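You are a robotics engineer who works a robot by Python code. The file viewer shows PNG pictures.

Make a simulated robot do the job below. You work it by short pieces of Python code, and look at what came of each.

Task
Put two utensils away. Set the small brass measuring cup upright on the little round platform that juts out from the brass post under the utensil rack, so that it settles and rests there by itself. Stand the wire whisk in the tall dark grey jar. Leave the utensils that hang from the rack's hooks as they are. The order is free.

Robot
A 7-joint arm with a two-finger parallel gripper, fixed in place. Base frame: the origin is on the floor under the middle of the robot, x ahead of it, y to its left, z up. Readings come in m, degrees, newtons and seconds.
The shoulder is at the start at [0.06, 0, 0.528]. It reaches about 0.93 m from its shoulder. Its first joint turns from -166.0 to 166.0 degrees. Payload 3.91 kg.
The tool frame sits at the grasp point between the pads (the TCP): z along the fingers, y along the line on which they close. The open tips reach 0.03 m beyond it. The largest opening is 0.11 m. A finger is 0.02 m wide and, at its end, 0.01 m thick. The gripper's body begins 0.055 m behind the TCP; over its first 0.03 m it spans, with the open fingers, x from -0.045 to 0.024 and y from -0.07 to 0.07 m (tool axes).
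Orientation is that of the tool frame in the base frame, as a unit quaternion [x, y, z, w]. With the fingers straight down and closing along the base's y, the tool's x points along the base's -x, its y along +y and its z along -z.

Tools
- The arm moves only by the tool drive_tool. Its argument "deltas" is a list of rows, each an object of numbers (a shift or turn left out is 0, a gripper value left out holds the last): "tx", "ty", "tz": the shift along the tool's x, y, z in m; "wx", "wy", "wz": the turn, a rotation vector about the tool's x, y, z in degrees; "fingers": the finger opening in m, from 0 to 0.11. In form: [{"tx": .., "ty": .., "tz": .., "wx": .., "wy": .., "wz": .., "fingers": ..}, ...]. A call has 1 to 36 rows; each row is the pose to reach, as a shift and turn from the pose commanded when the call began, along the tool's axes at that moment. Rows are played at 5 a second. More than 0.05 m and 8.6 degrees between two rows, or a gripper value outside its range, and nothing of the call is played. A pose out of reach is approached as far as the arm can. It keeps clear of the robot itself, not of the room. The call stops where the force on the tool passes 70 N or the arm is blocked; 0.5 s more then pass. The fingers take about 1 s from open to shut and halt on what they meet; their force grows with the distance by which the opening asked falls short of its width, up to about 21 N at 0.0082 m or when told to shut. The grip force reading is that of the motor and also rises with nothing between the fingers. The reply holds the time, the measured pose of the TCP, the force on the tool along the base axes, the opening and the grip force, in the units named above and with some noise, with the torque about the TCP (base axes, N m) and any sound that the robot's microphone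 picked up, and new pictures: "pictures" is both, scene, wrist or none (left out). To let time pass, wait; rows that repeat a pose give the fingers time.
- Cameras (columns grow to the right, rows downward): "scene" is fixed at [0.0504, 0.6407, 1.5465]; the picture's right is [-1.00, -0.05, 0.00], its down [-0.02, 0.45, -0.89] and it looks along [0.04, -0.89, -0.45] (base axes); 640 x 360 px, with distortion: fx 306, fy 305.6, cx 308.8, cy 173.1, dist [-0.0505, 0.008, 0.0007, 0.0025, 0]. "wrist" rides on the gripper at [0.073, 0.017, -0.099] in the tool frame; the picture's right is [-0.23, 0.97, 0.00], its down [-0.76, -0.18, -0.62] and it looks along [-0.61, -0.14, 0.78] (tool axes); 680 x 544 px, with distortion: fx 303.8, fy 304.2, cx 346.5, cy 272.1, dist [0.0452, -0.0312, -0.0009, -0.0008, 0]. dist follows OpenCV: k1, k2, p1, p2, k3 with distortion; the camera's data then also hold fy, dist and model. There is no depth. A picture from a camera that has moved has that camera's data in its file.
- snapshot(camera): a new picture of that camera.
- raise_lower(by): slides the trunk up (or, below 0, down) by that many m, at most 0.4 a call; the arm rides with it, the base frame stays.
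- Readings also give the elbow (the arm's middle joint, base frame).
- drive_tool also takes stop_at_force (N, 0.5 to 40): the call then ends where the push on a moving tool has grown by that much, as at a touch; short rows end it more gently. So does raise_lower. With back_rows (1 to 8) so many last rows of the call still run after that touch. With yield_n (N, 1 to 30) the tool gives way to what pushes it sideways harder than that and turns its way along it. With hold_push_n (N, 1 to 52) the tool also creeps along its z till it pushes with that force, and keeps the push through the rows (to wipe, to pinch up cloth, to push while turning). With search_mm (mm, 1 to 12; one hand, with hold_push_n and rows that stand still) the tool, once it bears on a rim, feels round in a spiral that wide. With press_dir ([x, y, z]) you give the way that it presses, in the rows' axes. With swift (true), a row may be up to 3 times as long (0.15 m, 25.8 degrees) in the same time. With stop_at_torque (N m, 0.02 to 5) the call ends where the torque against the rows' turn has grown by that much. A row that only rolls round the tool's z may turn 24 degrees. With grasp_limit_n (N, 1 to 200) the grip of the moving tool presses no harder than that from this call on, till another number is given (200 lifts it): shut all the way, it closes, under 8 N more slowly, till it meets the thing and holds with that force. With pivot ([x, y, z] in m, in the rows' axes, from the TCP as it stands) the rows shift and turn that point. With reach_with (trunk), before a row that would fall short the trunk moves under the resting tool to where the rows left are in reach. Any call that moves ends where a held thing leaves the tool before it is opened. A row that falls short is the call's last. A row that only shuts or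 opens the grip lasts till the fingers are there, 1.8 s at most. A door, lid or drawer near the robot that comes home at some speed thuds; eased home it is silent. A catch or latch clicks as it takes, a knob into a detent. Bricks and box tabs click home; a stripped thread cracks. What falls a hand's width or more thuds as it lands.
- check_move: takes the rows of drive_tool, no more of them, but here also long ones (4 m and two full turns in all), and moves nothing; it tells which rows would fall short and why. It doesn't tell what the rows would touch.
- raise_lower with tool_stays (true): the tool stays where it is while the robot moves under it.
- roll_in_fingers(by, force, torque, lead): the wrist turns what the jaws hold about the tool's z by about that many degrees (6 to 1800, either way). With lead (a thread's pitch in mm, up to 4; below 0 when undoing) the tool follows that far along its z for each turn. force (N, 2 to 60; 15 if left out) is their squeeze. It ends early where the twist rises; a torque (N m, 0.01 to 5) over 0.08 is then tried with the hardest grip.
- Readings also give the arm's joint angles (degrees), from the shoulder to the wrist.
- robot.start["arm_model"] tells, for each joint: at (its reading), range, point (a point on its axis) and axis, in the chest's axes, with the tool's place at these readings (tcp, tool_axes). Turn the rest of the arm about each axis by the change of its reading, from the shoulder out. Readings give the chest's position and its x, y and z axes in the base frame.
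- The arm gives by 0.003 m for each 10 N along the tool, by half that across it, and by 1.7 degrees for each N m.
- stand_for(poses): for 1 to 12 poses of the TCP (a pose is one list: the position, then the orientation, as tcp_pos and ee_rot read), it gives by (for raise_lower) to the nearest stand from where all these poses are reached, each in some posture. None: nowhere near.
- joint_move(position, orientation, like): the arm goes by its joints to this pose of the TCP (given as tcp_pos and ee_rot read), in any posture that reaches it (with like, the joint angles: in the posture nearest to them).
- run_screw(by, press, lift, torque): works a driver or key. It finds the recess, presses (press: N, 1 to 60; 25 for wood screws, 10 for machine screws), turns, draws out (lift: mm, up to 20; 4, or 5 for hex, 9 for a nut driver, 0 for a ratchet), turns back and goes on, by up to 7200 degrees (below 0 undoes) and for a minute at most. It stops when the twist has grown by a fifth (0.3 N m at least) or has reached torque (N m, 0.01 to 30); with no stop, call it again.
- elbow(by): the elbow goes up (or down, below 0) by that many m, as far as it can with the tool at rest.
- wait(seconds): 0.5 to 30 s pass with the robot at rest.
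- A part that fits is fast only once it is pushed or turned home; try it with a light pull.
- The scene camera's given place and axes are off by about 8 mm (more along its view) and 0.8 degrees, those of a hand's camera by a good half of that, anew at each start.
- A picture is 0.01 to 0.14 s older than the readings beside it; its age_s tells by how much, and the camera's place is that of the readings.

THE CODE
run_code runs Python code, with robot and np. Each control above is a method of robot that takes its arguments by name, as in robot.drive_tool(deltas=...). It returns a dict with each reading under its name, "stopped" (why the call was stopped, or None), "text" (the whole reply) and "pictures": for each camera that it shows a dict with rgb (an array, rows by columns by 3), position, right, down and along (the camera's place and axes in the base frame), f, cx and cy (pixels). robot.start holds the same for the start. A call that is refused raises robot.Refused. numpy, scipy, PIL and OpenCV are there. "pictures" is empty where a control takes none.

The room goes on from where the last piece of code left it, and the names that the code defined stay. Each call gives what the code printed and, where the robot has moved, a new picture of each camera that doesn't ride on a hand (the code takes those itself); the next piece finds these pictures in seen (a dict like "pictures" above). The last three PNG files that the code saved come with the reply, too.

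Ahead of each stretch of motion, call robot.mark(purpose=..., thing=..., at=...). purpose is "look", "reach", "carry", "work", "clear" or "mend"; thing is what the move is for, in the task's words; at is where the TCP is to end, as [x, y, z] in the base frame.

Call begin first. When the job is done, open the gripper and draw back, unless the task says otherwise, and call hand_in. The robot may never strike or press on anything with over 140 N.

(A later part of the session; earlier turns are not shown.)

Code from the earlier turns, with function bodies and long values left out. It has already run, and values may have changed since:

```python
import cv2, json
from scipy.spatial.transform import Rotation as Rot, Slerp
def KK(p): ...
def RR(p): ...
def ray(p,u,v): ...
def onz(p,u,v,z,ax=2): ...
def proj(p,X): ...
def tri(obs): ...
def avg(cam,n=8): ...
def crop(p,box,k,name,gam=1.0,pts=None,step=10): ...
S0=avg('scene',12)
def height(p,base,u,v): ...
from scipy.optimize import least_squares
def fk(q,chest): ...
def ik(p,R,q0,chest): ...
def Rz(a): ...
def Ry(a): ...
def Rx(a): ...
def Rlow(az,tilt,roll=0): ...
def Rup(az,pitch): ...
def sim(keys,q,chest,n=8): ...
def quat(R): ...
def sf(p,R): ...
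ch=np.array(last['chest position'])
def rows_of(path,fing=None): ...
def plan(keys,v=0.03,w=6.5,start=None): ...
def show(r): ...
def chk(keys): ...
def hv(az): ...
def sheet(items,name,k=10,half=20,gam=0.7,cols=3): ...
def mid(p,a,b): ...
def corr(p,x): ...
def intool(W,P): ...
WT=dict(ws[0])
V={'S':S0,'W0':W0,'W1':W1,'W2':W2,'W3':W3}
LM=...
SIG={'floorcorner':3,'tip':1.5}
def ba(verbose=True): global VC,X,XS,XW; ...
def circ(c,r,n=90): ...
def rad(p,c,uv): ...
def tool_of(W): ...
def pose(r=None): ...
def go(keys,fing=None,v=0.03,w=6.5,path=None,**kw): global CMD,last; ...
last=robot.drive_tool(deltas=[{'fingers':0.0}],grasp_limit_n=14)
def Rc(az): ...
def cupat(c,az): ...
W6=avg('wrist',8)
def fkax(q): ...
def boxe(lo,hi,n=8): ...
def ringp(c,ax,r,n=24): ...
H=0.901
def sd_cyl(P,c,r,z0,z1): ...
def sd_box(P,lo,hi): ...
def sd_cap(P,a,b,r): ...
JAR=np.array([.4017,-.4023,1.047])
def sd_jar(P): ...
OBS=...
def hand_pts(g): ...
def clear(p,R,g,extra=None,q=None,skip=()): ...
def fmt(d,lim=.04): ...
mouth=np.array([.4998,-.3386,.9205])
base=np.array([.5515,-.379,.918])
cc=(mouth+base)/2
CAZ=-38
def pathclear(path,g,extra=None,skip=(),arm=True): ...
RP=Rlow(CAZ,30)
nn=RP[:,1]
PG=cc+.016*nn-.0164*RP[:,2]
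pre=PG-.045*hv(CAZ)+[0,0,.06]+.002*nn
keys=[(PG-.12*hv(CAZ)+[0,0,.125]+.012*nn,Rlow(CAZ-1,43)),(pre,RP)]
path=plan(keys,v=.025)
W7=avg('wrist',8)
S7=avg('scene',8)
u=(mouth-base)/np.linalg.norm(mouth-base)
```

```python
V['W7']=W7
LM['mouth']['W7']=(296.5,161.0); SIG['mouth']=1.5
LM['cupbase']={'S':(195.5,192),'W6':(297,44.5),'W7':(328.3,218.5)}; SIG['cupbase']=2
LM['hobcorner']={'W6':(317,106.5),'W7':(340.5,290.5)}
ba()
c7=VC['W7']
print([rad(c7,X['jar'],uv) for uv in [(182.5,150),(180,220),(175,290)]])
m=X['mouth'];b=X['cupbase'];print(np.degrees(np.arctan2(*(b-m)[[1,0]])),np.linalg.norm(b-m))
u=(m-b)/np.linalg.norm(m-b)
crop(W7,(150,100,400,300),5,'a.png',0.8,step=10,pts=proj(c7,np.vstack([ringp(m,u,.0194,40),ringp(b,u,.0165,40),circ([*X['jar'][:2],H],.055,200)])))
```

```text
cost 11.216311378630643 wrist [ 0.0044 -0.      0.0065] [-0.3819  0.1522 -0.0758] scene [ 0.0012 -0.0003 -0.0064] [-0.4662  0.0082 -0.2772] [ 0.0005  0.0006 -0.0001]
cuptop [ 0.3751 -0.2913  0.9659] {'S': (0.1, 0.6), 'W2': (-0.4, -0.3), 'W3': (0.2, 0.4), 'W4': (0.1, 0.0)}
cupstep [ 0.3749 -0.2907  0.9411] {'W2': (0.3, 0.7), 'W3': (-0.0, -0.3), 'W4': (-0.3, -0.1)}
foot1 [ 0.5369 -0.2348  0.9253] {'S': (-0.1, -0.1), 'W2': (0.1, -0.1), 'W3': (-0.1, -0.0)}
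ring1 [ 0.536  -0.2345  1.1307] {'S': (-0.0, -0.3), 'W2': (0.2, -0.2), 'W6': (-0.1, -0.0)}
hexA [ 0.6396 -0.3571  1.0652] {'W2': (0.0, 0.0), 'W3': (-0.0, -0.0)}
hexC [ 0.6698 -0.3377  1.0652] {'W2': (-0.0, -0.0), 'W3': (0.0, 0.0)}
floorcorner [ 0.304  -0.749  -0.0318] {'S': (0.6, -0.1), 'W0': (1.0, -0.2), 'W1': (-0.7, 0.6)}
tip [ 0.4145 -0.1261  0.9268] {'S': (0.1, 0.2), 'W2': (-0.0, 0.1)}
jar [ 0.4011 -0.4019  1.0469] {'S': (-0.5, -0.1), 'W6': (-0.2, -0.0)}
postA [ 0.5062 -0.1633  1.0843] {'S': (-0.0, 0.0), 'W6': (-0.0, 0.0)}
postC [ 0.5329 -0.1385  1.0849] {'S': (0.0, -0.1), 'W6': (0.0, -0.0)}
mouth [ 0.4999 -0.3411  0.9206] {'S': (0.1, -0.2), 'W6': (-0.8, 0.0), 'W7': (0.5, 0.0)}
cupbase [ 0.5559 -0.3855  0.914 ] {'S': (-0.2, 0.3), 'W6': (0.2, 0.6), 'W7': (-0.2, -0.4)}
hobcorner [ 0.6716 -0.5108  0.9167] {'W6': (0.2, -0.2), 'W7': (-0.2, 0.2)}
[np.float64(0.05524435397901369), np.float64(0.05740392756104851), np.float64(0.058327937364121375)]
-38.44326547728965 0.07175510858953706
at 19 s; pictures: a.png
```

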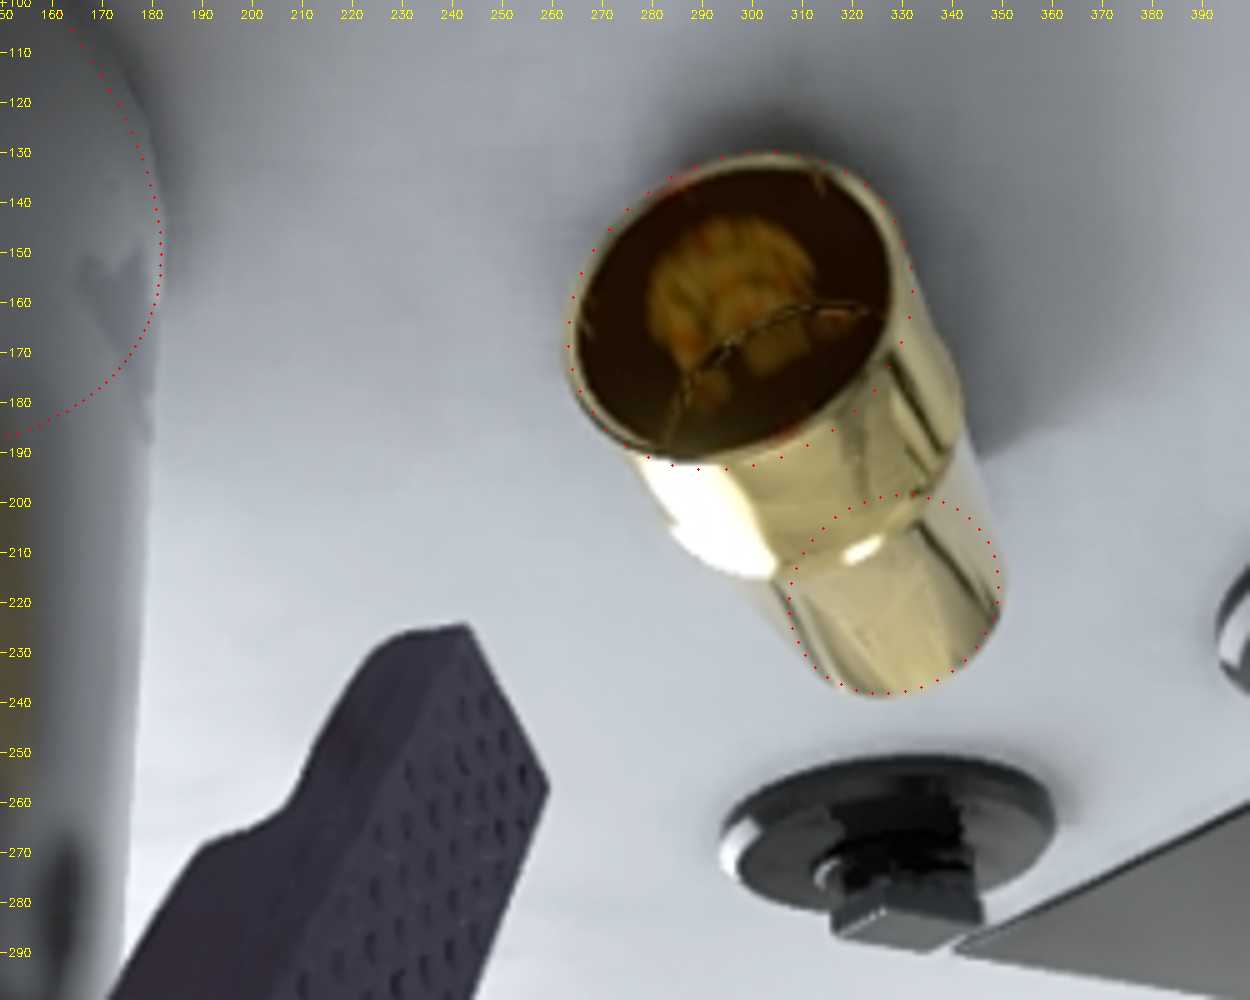

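```python
mouth=np.array([.4998,-.3414,.9205]);CAZ=-38.4;RP=Rlow(CAZ,30);nn=RP[:,1]
gp=mouth+.030*hv(CAZ)+[0,0,-.001]
PG=gp+.0165*nn-.0160*RP[:,2];print(PG,fmt(clear(PG,RP,.082)))
CMD=tool_of(W7)
go([(PG-.004*hv(CAZ)+[0,0,.012],RP),(PG,RP)],fing=0.082,v=0.008,stop_at_force=4)
W8=avg('wrist',8); T8=tool_of(W8); print(T8[0])
u=-hv(CAZ)+[0,0,.04]
crop(W8,(100,50,600,400),3,'a.png',0.8,step=20,pts=proj(corr(W8,XW),np.vstack([ringp(mouth,u,.0194,40),ringp(mouth-.064*u,u,.0165,40)])))
```

```text
[ 0.5273 -0.3421  0.9334] {'counter': 1, 'jar': 7, 'leg': 18, 'hex': 26}
{'stopped': None, 't': 22.1, 'tcp_pos': [0.5271, -0.3379, 0.933], 'ee_rot': [0.315, 0.913, -0.083, 0.245], 'wrist_force': [-0.8, -0.5, -0.4], 'moment': [0.03, 0.0, -0.01], 'finger_gap': 0.0816, 'grasp_force': 0.1, 'joint angles': [26.8, 18.3, -13.9, 55.8, 5.1, 76.3, -0.6], 'elbow': [0.1912, -0.077, 0.9799], 'chest position': [0.0015, 0.001, 0.6346]}
["joints allow a turn about the tool's z of: [180.0, -180.0]"]
rows 11 err [-0.0002  0.0042 -0.0004] [ 0.1336 -0.089   0.3723]
[ 0.5267 -0.3394  0.9339]
at 22 s; pictures: scene, a.png
```

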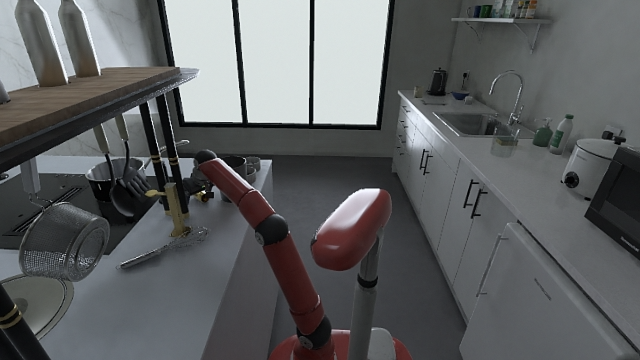

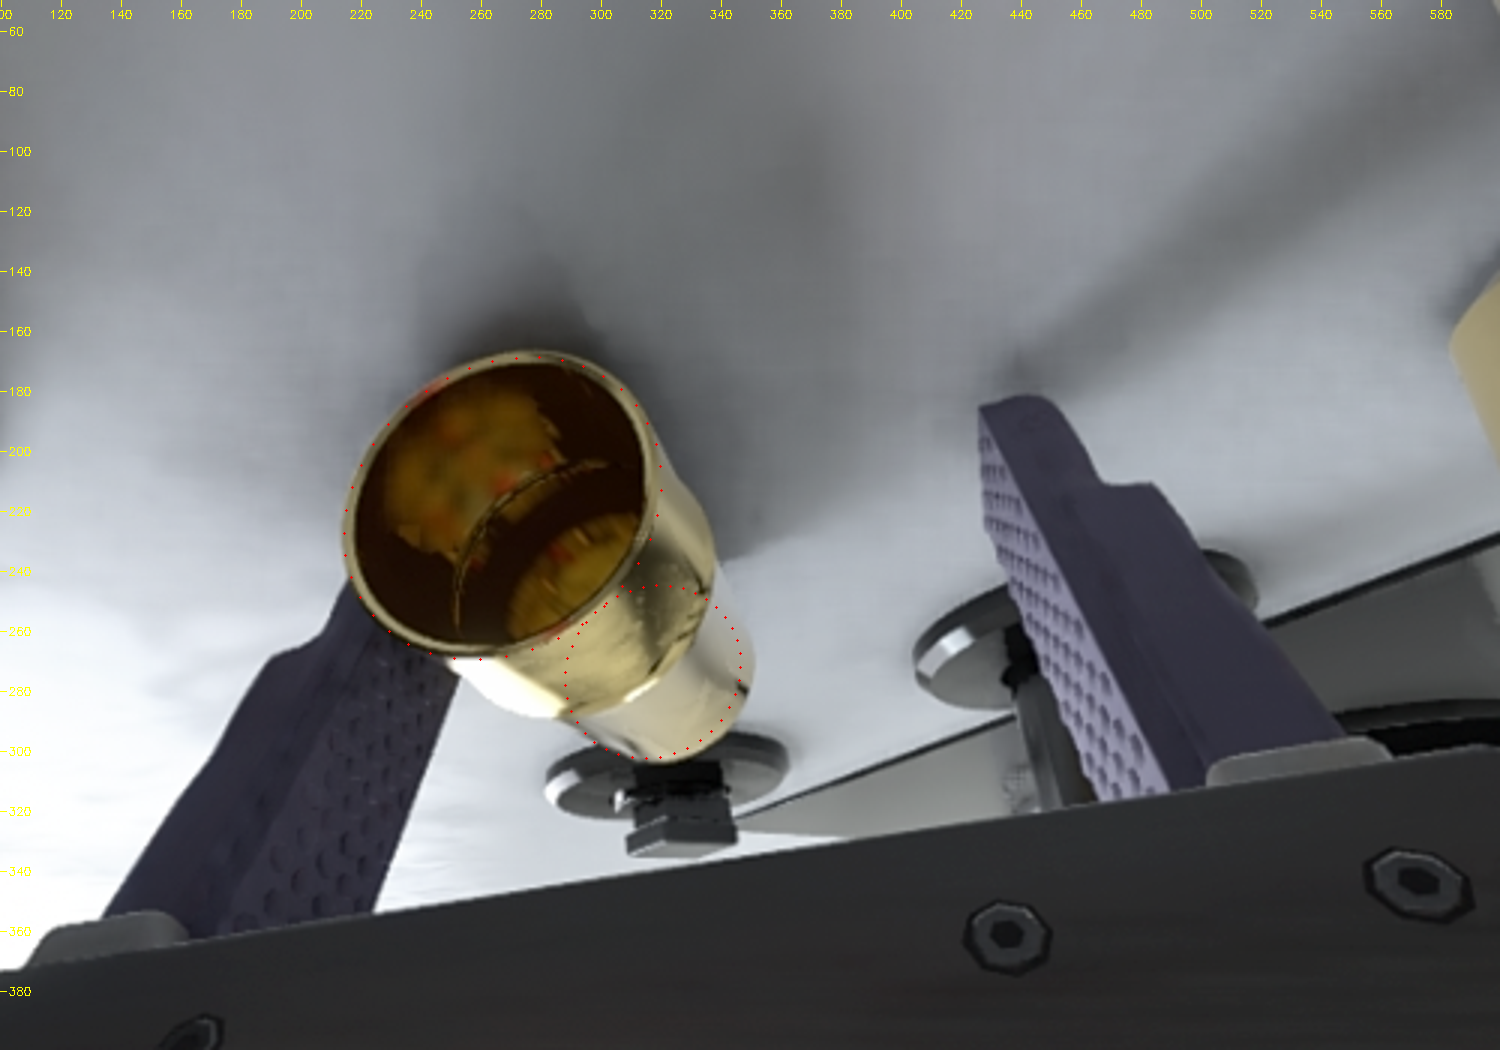

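```python
last=robot.drive_tool(deltas=[{'fingers':g} for g in (.074,.066,.058,.050,.043,0.0)],grasp_limit_n=200); show(last)
ps=[robot.snapshot(camera='wrist')['pictures']['wrist'] for i in range(6)]
print([np.abs(cv2.blur(p['rgb'][150:310,230:400].astype(float),(5,5))-cv2.blur(ps[0]['rgb'][150:310,230:400].astype(float),(5,5))).mean().round(2) for p in ps])
W9=avg('wrist',6); T9=tool_of(W9); print(T9[0])
crop(W9,(200,120,480,360),4,'a.png',0.8,step=10)
```

```text
{'stopped': None, 't': 24.4, 'tcp_pos': [0.5267, -0.338, 0.9327], 'ee_rot': [0.315, 0.913, -0.081, 0.245], 'wrist_force': [0.3, 0.1, 0.2], 'moment': [0.01, 0.02, 0.0], 'finger_gap': 0.0377, 'grasp_force': 21.3, 'joint angles': [26.9, 18.2, -13.8, 56.0, 5.2, 76.2, -0.7], 'elbow': [0.1912, -0.077, 0.9799], 'chest position': [0.0015, 0.0009, 0.6346]}
['mean force: [-0.05, 0.09, -0.04]', "joints allow a turn about the tool's z of: [180.0, -180.0]"]
[np.float64(0.0), np.float64(3.87), np.float64(3.38), np.float64(1.81), np.float64(2.56), np.float64(1.97)]
[ 0.5263 -0.3395  0.9336]
at 24 s; pictures: scene, a.png
```

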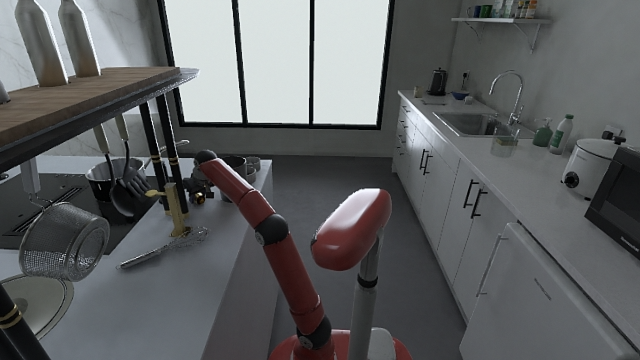

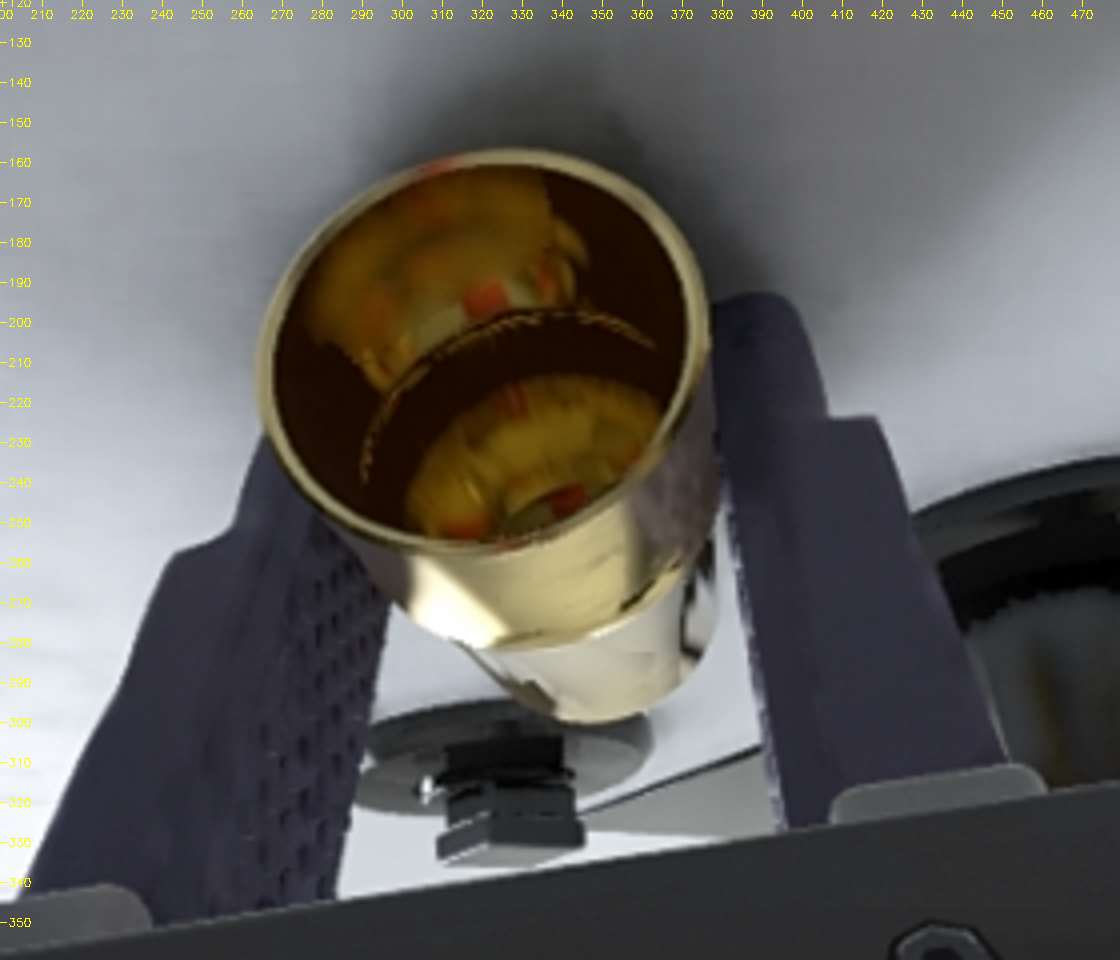

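```python
CMD=T9;RP=T9[1]
k=[(T9[0]+[0,0,.012]-.006*hv(CAZ),RP),(T9[0]+[0,0,.022]-.13*hv(CAZ),RP)]
print(pathclear(plan(k,v=.015),.04))
robot.mark(purpose='mend',thing='small brass measuring cup',at=[float(x) for x in k[-1][0]])
go(k,v=0.013,fing=0.0)
W10=avg('wrist',8); T10=tool_of(W10); print(T10[0])
crop(W10,(200,120,480,360),4,'a.png',0.8,step=10)
```

```text
({'counter': 3, 'jar': 8, 'leg': 17, 'hex': 37}, array([ 22.,  -3., -12.,  78.,  -2.,  74.,   4.]))
{'stopped': None, 't': 27.3, 'tcp_pos': [0.4255, -0.2592, 0.956], 'ee_rot': [0.315, 0.913, -0.081, 0.245], 'wrist_force': [-0.5, 0.2, -0.8], 'moment': [0.05, 0.0, -0.02], 'finger_gap': 0.0377, 'grasp_force': 21.1, 'joint angles': [21.6, -2.8, -12.3, 78.2, -2.3, 74.6, 4.1], 'elbow': [0.0753, -0.0154, 1.0115], 'chest position': [0.0009, 0.0013, 0.6346]}
["joints allow a turn about the tool's z of: [160.0, -170.0]"]
rows 12 err [ 0.0011 -0.0005  0.0004] [-0.0091  0.0538  0.1895]
[ 0.4255 -0.2599  0.9556]
at 27 s; pictures: scene, a.png
```

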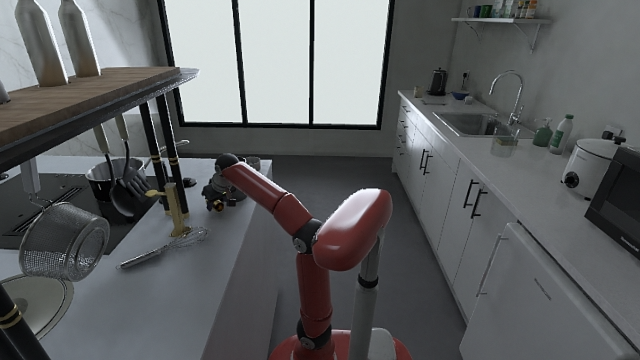

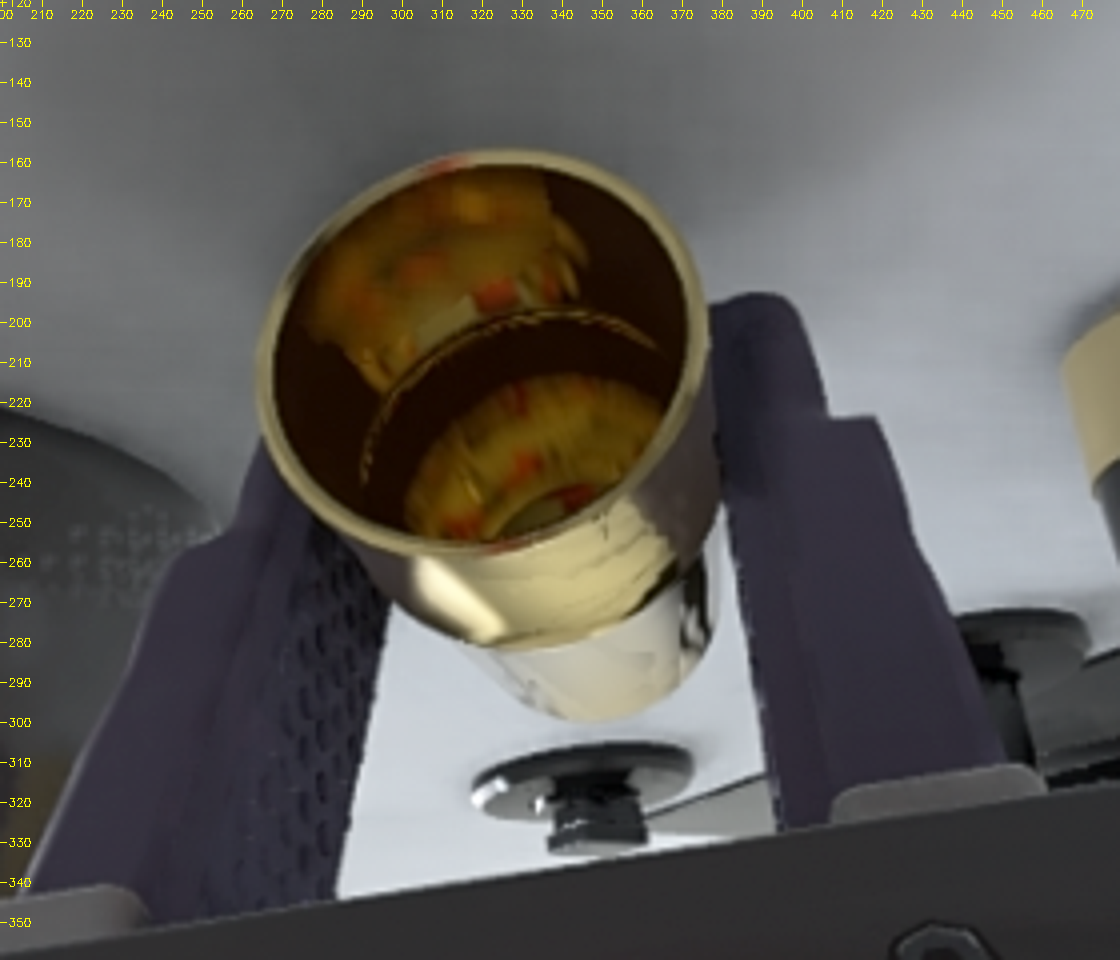

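```python
wt=corr(WT,XW)
def px(L,box,k): return [((x/k+box[0]-.5),(y/k+box[1]-.5)) for x,y in L]
rim=px([(515,148),(255,372),(711,330),(460,556),(640,190),(330,236),(300,490),(400,180),(690,255)],(200,120),4)
stp=px([(520,650),(440,637),(600,634),(660,594),(400,612)],(200,120),4)
bas=px([(595,722),(550,716),(650,708),(690,672),(712,625)],(200,120),4)
def cdist(cam,c,u,r,pts):
    Q=proj(cam,ringp(c,u,r,720));return np.array([np.linalg.norm(Q-p,axis=1).min()*np.sign(np.linalg.norm(np.array(p)-Q.mean(0))-np.linalg.norm(Q[np.linalg.norm(Q-p,axis=1).argmin()]-Q.mean(0))) for p in pts])
def uu(a,b): return np.array([np.cos(np.radians(a))*np.cos(np.radians(b)),np.sin(np.radians(b)),-np.sin(np.radians(a))*np.cos(np.radians(b))])
def f(x):
    u=uu(x[3],x[4]);m=x[:3]/1000
    return np.r_[cdist(wt,m,u,.0194,rim),cdist(wt,m-.0248*u,u,.0196,stp),cdist(wt,m-.063*u,u,.0166,bas)]
m0=T9[1].T@(mouth-T9[0]);print(m0)
r=least_squares(f,[m0[0]*1000,0.5,m0[2]*1000,32,0.5],diff_step=1e-2);print(r.x,r.fun.round(1))
CU=uu(*r.x[3:]);CM=r.x[:3]/1000;CB=CM-.0645*CU;print(CU,CB)
cupx=(np.array([CM-s*CU for s in (.012,.03,.05)]),[.022,.02,.02])
cupx=(np.vstack([ringp(CM-s*CU,CU,r_,16) for s,r_ in ((0,.0195),(.025,.0195),(.045,.018),(.0645,.0165))]),np.zeros(64))
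def Rcup(az):
    R=Rup(az,r.x[3]);w=np.cross(R@CU,[0,0,1]);return Rot.from_rotvec(w).as_matrix()@R
def cupat(c,az): R=Rcup(az);return (np.array(c)-R@CB,R)
PL=np.array([.584,-.148,1.056])
for az in (0,-15,-25,-35,-45,-55):
    p,R=cupat(PL,az);print(az,p,fmt(clear(p,R,.055,cupx)),np.linalg.norm(p-.205*R[:,2]-[.06,0,.635]).round(3))
```

```text
[ 0.0235 -0.018   0.0014]
[24.2254  1.0021  1.2083 30.6563  2.1592] [ 1.1  0.9  0.8  0.4  0.7 -2.   0.2 -0.6 -0.3 -0.7  0.6 -0.9 -1.3  1.
  0.1 -0.2  0.6  0.1 -0.2]
[ 0.8596  0.0377 -0.5095] [-0.0312 -0.0014  0.0341]
0 [ 0.5706 -0.1478  1.1003] {'leg': 16, 'post': 22, 'plat': 0, 'spat': 8, 'ladle': 6} 0.676
-15 [ 0.5711 -0.1443  1.1003] {'leg': 32, 'post': 19, 'plat': 0, 'spat': 8, 'ladle': 0} 0.671
-25 [ 0.572  -0.1421  1.1003] {'leg': 40, 'post': 17, 'plat': 0, 'spat': 8, 'ladle': 0} 0.674
-35 [ 0.5732 -0.1401  1.1003] {'post': 15, 'plat': 0, 'spat': 8, 'ladle': -4} 0.681
-45 [ 0.5747 -0.1384  1.1003] {'post': 13, 'plat': 0, 'spat': 6, 'ladle': -5} 0.692
-55 [ 0.5765 -0.1369  1.1003] {'post': 7, 'plat': 0, 'spat': 4, 'ladle': -6} 0.707
at 27 s; pictures: none, as the robot has not moved
```

```python
OBS['ladle']=lambda P:np.min([sd_cap(P,(.60,y,1.04),(.648,y,1.11),.012) for y in (-.095,-.08,-.065,-.05,-.035)]+[sd_cap(P,(.635,-.062,1.12),(.615,-.062,1.38),.014)],0)
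CMD=T10
pe,Re=cupat([.455,-.125,1.09],-30)
keys=[([.405,-.228,.99],Rlow(-37,40)@Rz(-45)),([.405,-.195,1.03],Rlow(-35,50)@Rz(-90)),([.415,-.155,1.085],Rlow(-33,57)@Rz(-137)),(pe,Re)]
path=plan(keys,v=.02,w=6.2);print(len(path),pathclear(path,.04,cupx));chk(path)
for az in (-20,-30,-35):
    print(az);chk(path[2::3]+[path[-1],cupat([.53,-.135,1.098],az),cupat(PL+[0,0,.035],az),cupat(PL,az)])
```

```text
32 ({'counter': 22, 'post': 36}, array([ -10.,  -10.,  -12.,   65.,  -28.,   71., -158.]))
would fall short: row 30 (row 30: joint 6 at its end (1 is at the shoulder); short by 0.007 m and 202.0 degrees; another posture of the arm reaches the last pose; with reach_with the robot looks for a place from which the rows are in reach)
-20
every row is in reach
-30
every row is in reach
-35
would fall short: row 13 (row 13: joint 1, 7 at its end (1 is at the shoulder); short by 0.011 m and 0.0 degrees; another posture of the arm reaches the last pose; with reach_with the robot looks for a place from which the rows are in reach)
at 27 s; pictures: scene
```

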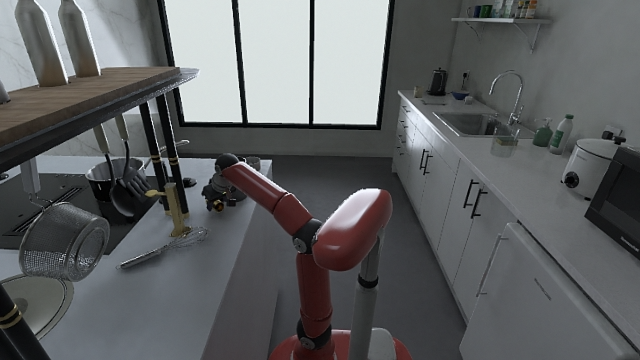

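```python
def rows_of(path,fing=None):
    p,R=pose(); rows=[]; prev=np.zeros(3)
    for i,(a,B) in enumerate(path):
        t=R.T@(np.array(a)-p); w=Rot.from_matrix(R.T@B).as_rotvec(degrees=True); n=np.linalg.norm(w)
        if n>90:
            w2=w*(n-360)/n
            if np.linalg.norm(w2-prev)<np.linalg.norm(w-prev): w=w2
        prev=w
        d=dict(tx=t[0],ty=t[1],tz=t[2],wx=w[0],wy=w[1],wz=w[2])
        if fing is not None: d['fingers']=fing[i] if hasattr(fing,'__len__') else fing
        rows.append({k:float(v) for k,v in d.items()})
    return rows
def ik3(p,R,q0,q3):
    def f(q):
        a,b,_=fk(q,ch)
        return np.r_[(a-p)*1000,Rot.from_matrix(b@R.T).as_rotvec()*300,(q[2]-q3)]
    r_=least_squares(f,q0);return r_.x,np.linalg.norm(r_.fun[:6])
PITCH=float(r.x[3])
def Rcup(az):
    R=Rup(az,PITCH);w=np.cross(R@CU,[0,0,1]);return Rot.from_rotvec(w).as_matrix()@R
for az in (-25,-35,-42):
  for dz in (0,.04):
    p,R=cupat(PL+[0,0,dz],az)
    for q3 in (0,-20,-40,-60):
        q,e=ik3(p,R,np.array([0,10,q3,45,-20,70,-165.]),q3);print(az,dz,q.round(0),round(e,1),fk(q,ch)[2][3].round(2))
```

```text
-25 0 [  10.    6.   -0.   55.  -16.   62. -167.] 0.0 [ 0.13 -0.01  1.  ]
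-25 0 [  -6.    6.  -20.   55.  -11.   61. -169.] 0.0 [ 0.14 -0.    1.  ]
-25 0 [ -22.    7.  -40.   55.   -6.   61. -171.] 0.0 [0.14 0.01 1.  ]
-25 0 [-124.  -38.  -60.   55.  -95.   92. -146.] 0.0 [ 0.21 -0.16  0.94]
-25 0.04 [  10.   13.    0.   36.  -14.   73. -170.] 0.0 [ 0.18 -0.02  0.99]
-25 0.04 [  -1.   14.  -20.   36.   -5.   72. -173.] 0.0 [ 0.18 -0.01  0.99]
-25 0.04 [ -12.   15.  -40.   36.    6.   72. -176.] 0.0 [0.19 0.   0.99]
-25 0.04 [ -20.   18.  -60.   36.   19.   73. -180.] 0.0 [0.2  0.02 0.98]
-35 0 [   5.    9.   -0.   52.  -29.   67. -154.] 0.0 [ 0.15 -0.01  1.  ]
-35 0 [ -10.    9.  -20.   52.  -23.   66. -156.] 0.0 [0.15 0.   1.  ]
-35 0 [ -24.   10.  -40.   52.  -16.   65. -159.] 0.0 [0.16 0.02 1.  ]
-35 0 [ -36.   13.  -60.   52.   -6.   64. -164.] 0.0 [0.16 0.03 1.  ]
-35 0.04 [   5.   17.    0.   30.  -27.   79. -160.] 0.0 [ 0.2  -0.01  0.98]
-35 0.04 [  -4.   18.  -20.   30.  -15.   78. -163.] 0.0 [ 0.21 -0.    0.98]
-35 0.04 [ -12.   19.  -40.   30.   -3.   77. -166.] 0.0 [0.21 0.01 0.98]
-35 0.04 [ -19.   22.  -60.   30.   12.   77. -170.] 0.0 [0.22 0.02 0.98]
-42 0 [   3.   11.    0.   48.  -36.   73. -147.] 0.0 [ 0.17 -0.01  1.  ]
-42 0 [ -11.   12.  -20.   48.  -29.   71. -149.] 0.0 [0.17 0.01 0.99]
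-42 0 [ -24.   13.  -40.   48.  -20.   70. -153.] 0.0 [0.17 0.02 0.99]
-42 0 [ -34.   17.  -60.   48.   -9.   68. -157.] 0.0 [0.18 0.04 0.99]
-42 0.04 [   3.   23.   -0.   20.  -34.   86. -156.] 0.0 [ 0.24 -0.01  0.97]
-42 0.04 [  -4.   23.  -20.   20.  -20.   85. -158.] 0.0 [ 0.24 -0.    0.97]
-42 0.04 [  -9.   24.  -40.   20.   -5.   84. -161.] 0.0 [0.24 0.   0.96]
-42 0.04 [ -13.   27.  -60.   20.   12.   84. -164.] 0.0 [0.25 0.01 0.96]
at 27 s; pictures: none, as the robot has not moved
```

```python
PAZ=-33
pe,Re=cupat([.468,-.105,1.088],PAZ)
keys=[([.405,-.228,.99],Rlow(-37,40)@Rz(-45)),([.402,-.19,1.03],Rlow(-36,50)@Rz(-90)),([.412,-.14,1.085],Rlow(-34,57)@Rz(-137)),(pe,Re)]
path=plan(keys,v=.02,w=6.2);print(len(path),pathclear(path,.04,cupx));chk(path)
k2=[cupat([.535,-.113,1.088],PAZ),cupat(PL+[-.008,.004,.025],PAZ),cupat(PL,PAZ)]
chk(path[1::2]+k2)
print(pathclear(path+plan(k2,v=.01,start=path[-1]),.04,cupx))
```

```text
32 ({'counter': 22, 'post': 34}, array([  -9.,   -8.,   -6.,   64.,  -33.,   73., -152.]))
every row is in reach
every row is in reach
({'counter': 22, 'post': 6, 'plat': 0, 'spat': 8, 'ladle': 22}, array([  -2.,    8.,  -10.,   52.,  -23.,   65., -157.]))
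at 27 s; pictures: scene
```

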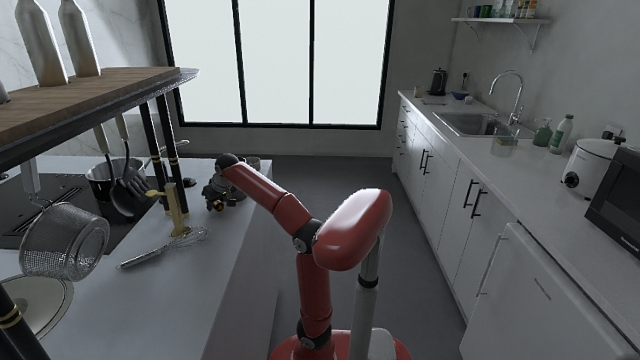

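```python
robot.mark(purpose='carry',thing='small brass measuring cup',at=[0.573,-0.141,1.10])
go(None,path=path,fing=0.0)
W11=avg('wrist',8); S11=avg('scene',8); T11=tool_of(W11); print(T11[0],T11[1]@CU)
crop(W11,(0,0,680,400),2,'a.png',0.7,step=20,pts=proj(corr(W11,XW),circ(PL,.02,30)))
crop(S11,(90,110,270,250),6,'b.png',0.7)
crop(W11,(200,120,480,360),4,'c.png',0.7,step=10)
```

```text
{'stopped': None, 't': 34.7, 'tcp_pos': [0.4578, -0.0949, 1.1312], 'ee_rot': [0.837, -0.237, 0.467, 0.159], 'wrist_force': [0.6, -0.3, -1.7], 'moment': [0.01, 0.01, 0.01], 'finger_gap': 0.0377, 'grasp_force': 21.1, 'joint angles': [-9.3, -7.7, -6.5, 63.4, -33.5, 73.9, -151.8], 'elbow': [0.0467, -0.0056, 1.0126], 'chest position': [0.0002, 0.0, 0.6351]}
["joints allow a turn about the tool's z of: [330.0, -20.0]"]
rows 32 err [ 0.0009  0.0026 -0.0011] [-0.1998  0.4432 -0.0856]
[ 0.4571 -0.0959  1.1313] [0.0058 0.0017 1.    ]
at 35 s; pictures: scene, a.png, b.png, c.png
```

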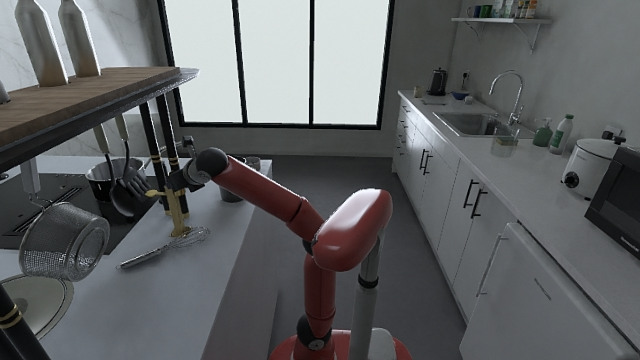

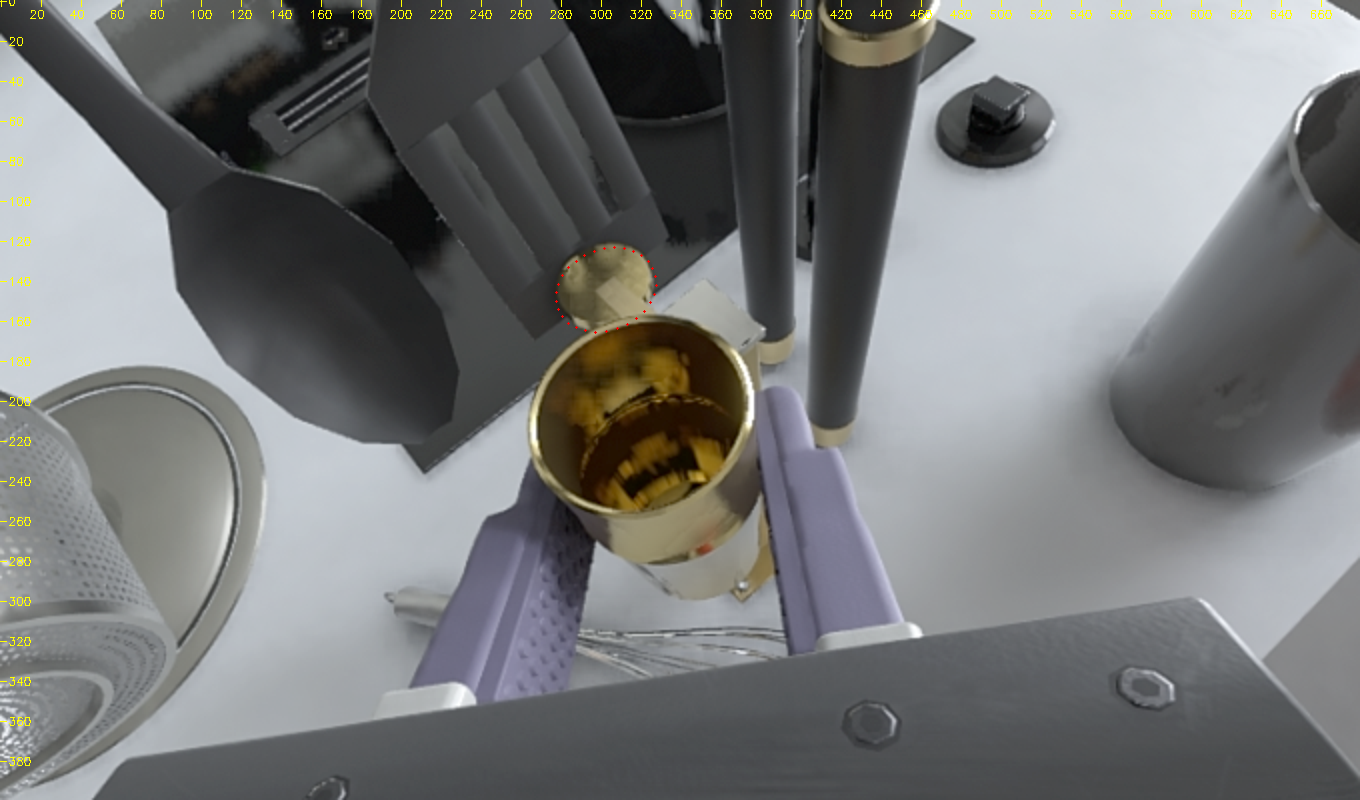

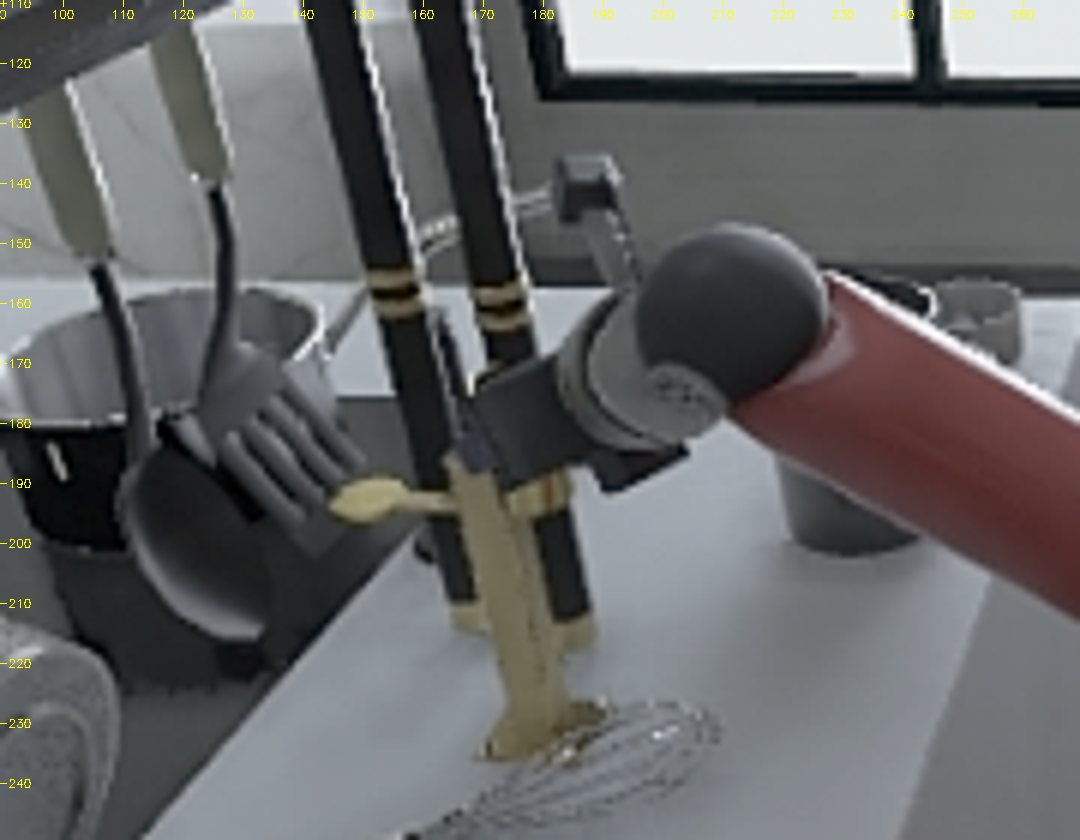

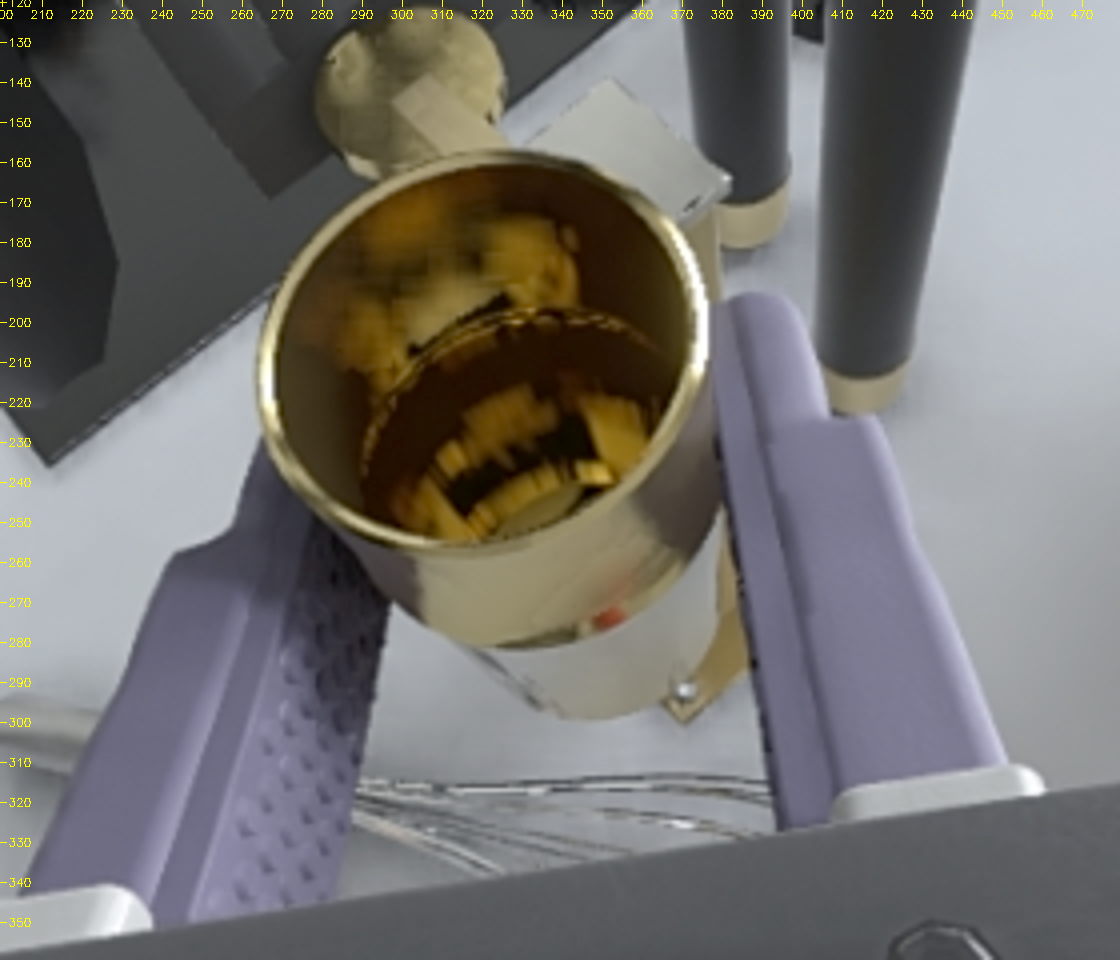

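```python
V['W11']=W11
LM['postA']['W11']=(382.3,164.0)
LM['postD']={'W6':(519.5,134.7),'W11':(352.3,138.7)}
LM['hobcorner']['W11']=(487.3,20)
LM['spatL']={'S':(142,202.5),'W6':(628,31),'W11':(267,168.5)};SIG['spatL']=2
LM['plat']={'S':(151.3,192.3),'W11':(302.3,143.2)}
ba()
c11=VC['W11'];c6=VC['W6']
crop(W11,(260,105,400,190),9,'a.png',0.7,step=5,pts=proj(c11,circ(X['plat'],.0195,40)))
crop(W6,(540,40,620,105),14,'b.png',0.6,step=5,pts=proj(c6,circ(X['plat'],.0195,40)))
crop(S0,(135,175,180,205),24,'c.png',0.7,step=5,pts=proj(VC['S'],circ(X['plat'],.0195,40)))
```

```text
cost 13.030739326265621 wrist [0.0037 0.0002 0.0068] [-0.3436  0.3705  0.0249] scene [ 0.0015 -0.0001 -0.007 ] [-0.441  -0.0039 -0.2995] [ 0.0004  0.0004 -0.0003]
cuptop [ 0.375 -0.291  0.966] {'S': (0.1, 0.6), 'W2': (-0.5, -0.4), 'W3': (0.2, 0.4), 'W4': (0.2, 0.0)}
cupstep [ 0.3748 -0.2902  0.9414] {'W2': (0.3, 0.6), 'W3': (-0.0, -0.3), 'W4': (-0.2, -0.1)}
foot1 [ 0.5365 -0.2341  0.9257] {'S': (-0.0, -0.1), 'W2': (0.0, -0.0), 'W3': (-0.0, -0.0)}
ring1 [ 0.5358 -0.2341  1.131 ] {'S': (0.0, -0.3), 'W2': (0.1, -0.1), 'W6': (-0.0, -0.1)}
hexA [ 0.639  -0.3556  1.0653] {'W2': (0.1, 0.1), 'W3': (-0.0, -0.0)}
hexC [ 0.6691 -0.3362  1.0654] {'W2': (0.0, 0.0), 'W3': (-0.0, -0.0)}
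floorcorner [ 0.3023 -0.7359 -0.0164] {'S': (0.5, -0.1), 'W0': (0.9, -0.2), 'W1': (-0.7, 0.5)}
tip [ 0.4144 -0.1257  0.9271] {'S': (0.1, 0.2), 'W2': (-0.0, 0.1)}
jar [ 0.4019 -0.4022  1.047 ] {'S': (-0.7, -0.1), 'W6': (-0.3, -0.0)}
postA [ 0.5068 -0.1635  1.0844] {'S': (-0.1, -0.1), 'W6': (0.2, -0.1), 'W11': (0.3, -0.1)}
postC [ 0.533  -0.1385  1.0852] {'S': (0.0, -0.2), 'W6': (0.0, -0.1)}
mouth [ 0.4993 -0.3395  0.9221] {'S': (0.1, -0.3), 'W6': (-1.2, 0.0), 'W7': (0.7, 0.0)}
cupbase [ 0.555  -0.3833  0.9155] {'S': (-0.2, 0.3), 'W6': (-0.2, 0.4), 'W7': (0.0, -0.3)}
hobcorner [ 0.6982 -0.5391  0.9033] {'W6': (0.6, -0.1), 'W7': (-0.2, -0.0), 'W11': (0.2, -0.0)}
postD [ 0.5345 -0.1627  1.0853] {'W6': (-0.2, 0.1), 'W11': (-0.2, 0.1)}
spatL [ 0.6066 -0.1187  1.0335] {'S': (-0.3, 0.3), 'W6': (-0.0, 0.3), 'W11': (0.2, 0.3)}
plat [ 0.5857 -0.1493  1.0541] {'S': (0.1, 0.0), 'W11': (-0.0, -0.0)}
at 35 s; pictures: a.png, b.png, c.png
```

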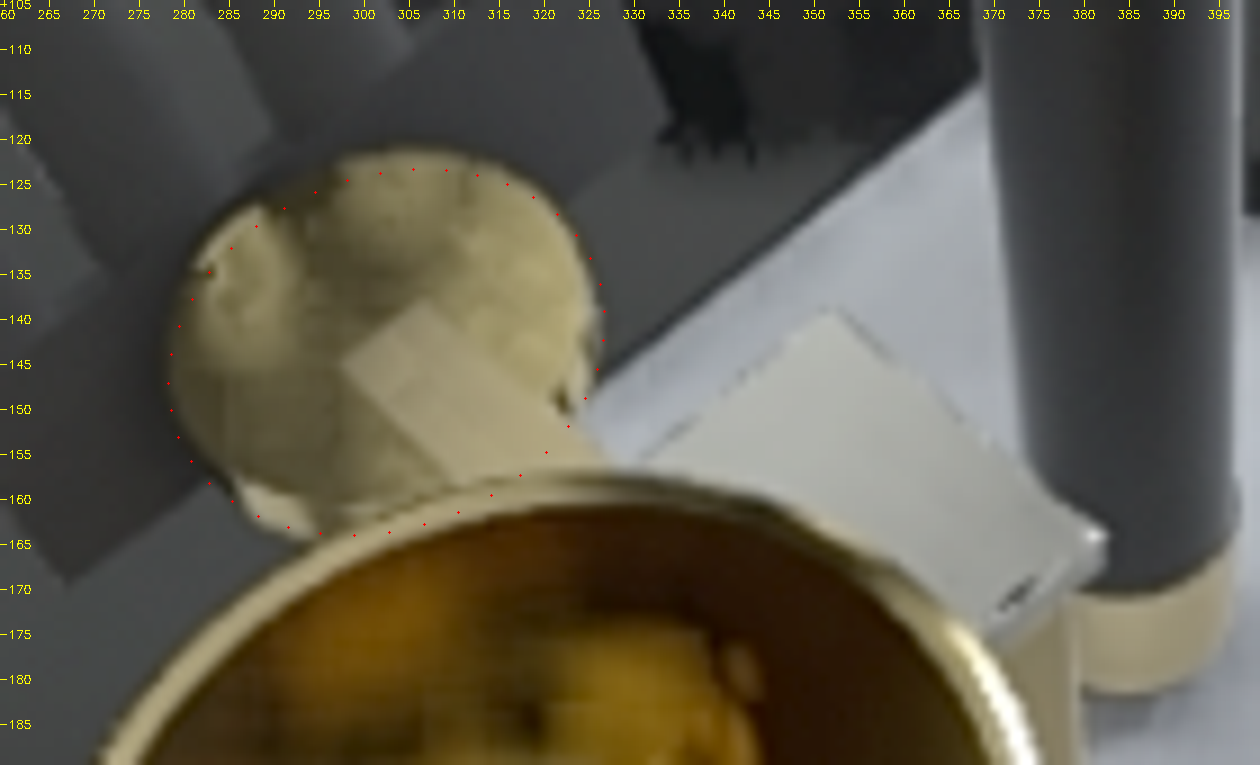

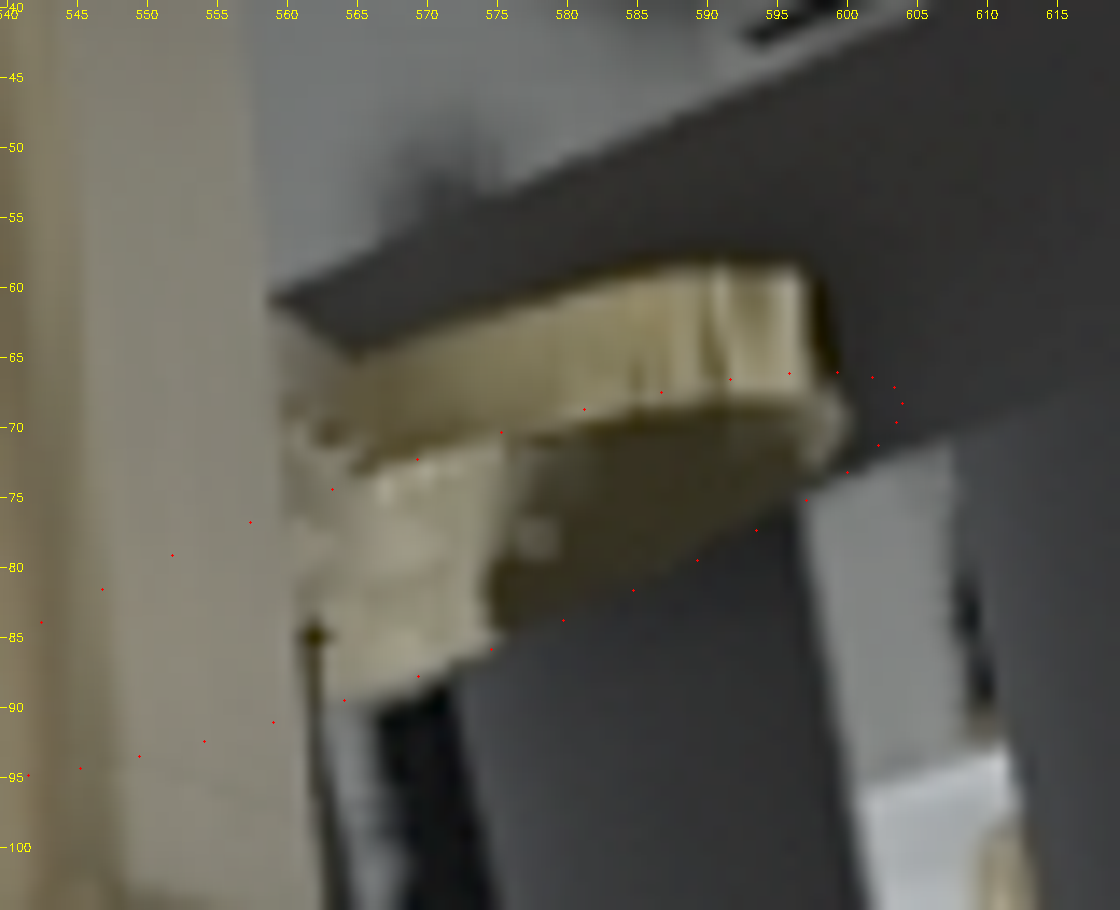

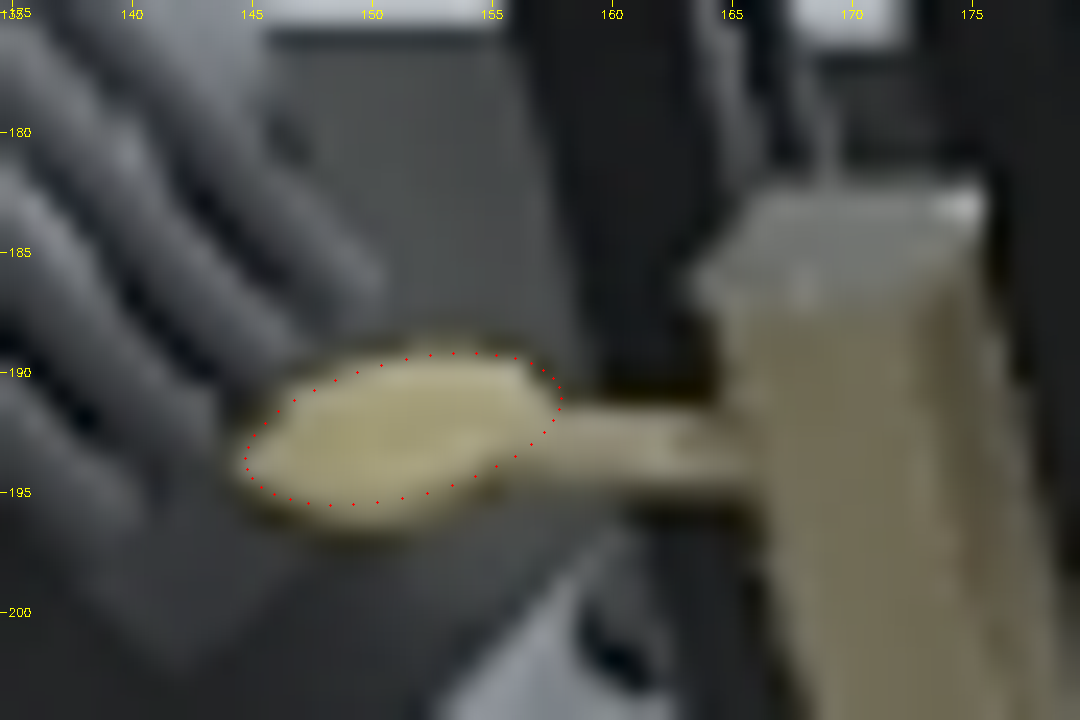

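```python
e11=px([(415,146),(250,208),(167,370),(530,185),(595,300),(240,478)],(260,105),9)
e6=px([(848,412),(740,400),(600,425),(450,455),(500,645),(380,700),(820,468)],(540,40),14)
fp=least_squares(lambda x:np.r_[cdist(c11,x[:3]/1000,[0,0,1.],x[3]/1000,e11),cdist(c6,x[:3]/1000,[0,0,1.],x[3]/1000,e6),(proj(VC['S'],x[:3]/1000)[0]-[151.1,192.1])*2],[586,-150,1054.6,19]);print(fp.x,fp.fun.round(1))
wt=corr(WT,XW)
r=least_squares(f,[24,1,1,30.6,2]);print(r.x,r.fun.round(1))
CU=uu(r.x[3],r.x[4]);CM=r.x[:3]/1000;CB=CM-.0645*CU;CU=uu(r.x[3],r.x[4]*.6);print(CB)
PL=fp.x[:3]/1000
OBS['plat']=lambda P:sd_cyl(P,PL,.019,1.05,PL[2])
CMD=T11
keys=[cupat([.532,-.110,1.093],PAZ),cupat([.570,-.132,1.083],PAZ),cupat(PL+[0,0,.009],PAZ)]
path=plan(keys,v=.012);print(len(path),pathclear(path,.04,cupx));chk(path)
```

```text
[ 588.6989 -151.0005 1053.6323   19.0741] [ 0.3  0.2  0.5 -0.6 -0.   0.2 -0.1  0.2 -0.3  0.4 -0.2  0.5 -0.7 -0.7
  0.1]
[24.0265  0.7577  1.3265 30.6397  2.0482] [ 1.2  0.9  0.8  0.4  0.7 -2.   0.1 -0.6 -0.3 -0.7  0.6 -0.9 -1.3  1.
  0.1 -0.3  0.6  0.1 -0.1]
[-0.0314 -0.0015  0.0342]
13 ({'post': 9, 'plat': 9, 'spat': 8, 'ladle': 25}, array([  -1.,   10.,  -11.,   49.,  -21.,   67., -158.]))
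every row is in reach
at 35 s; pictures: scene
```

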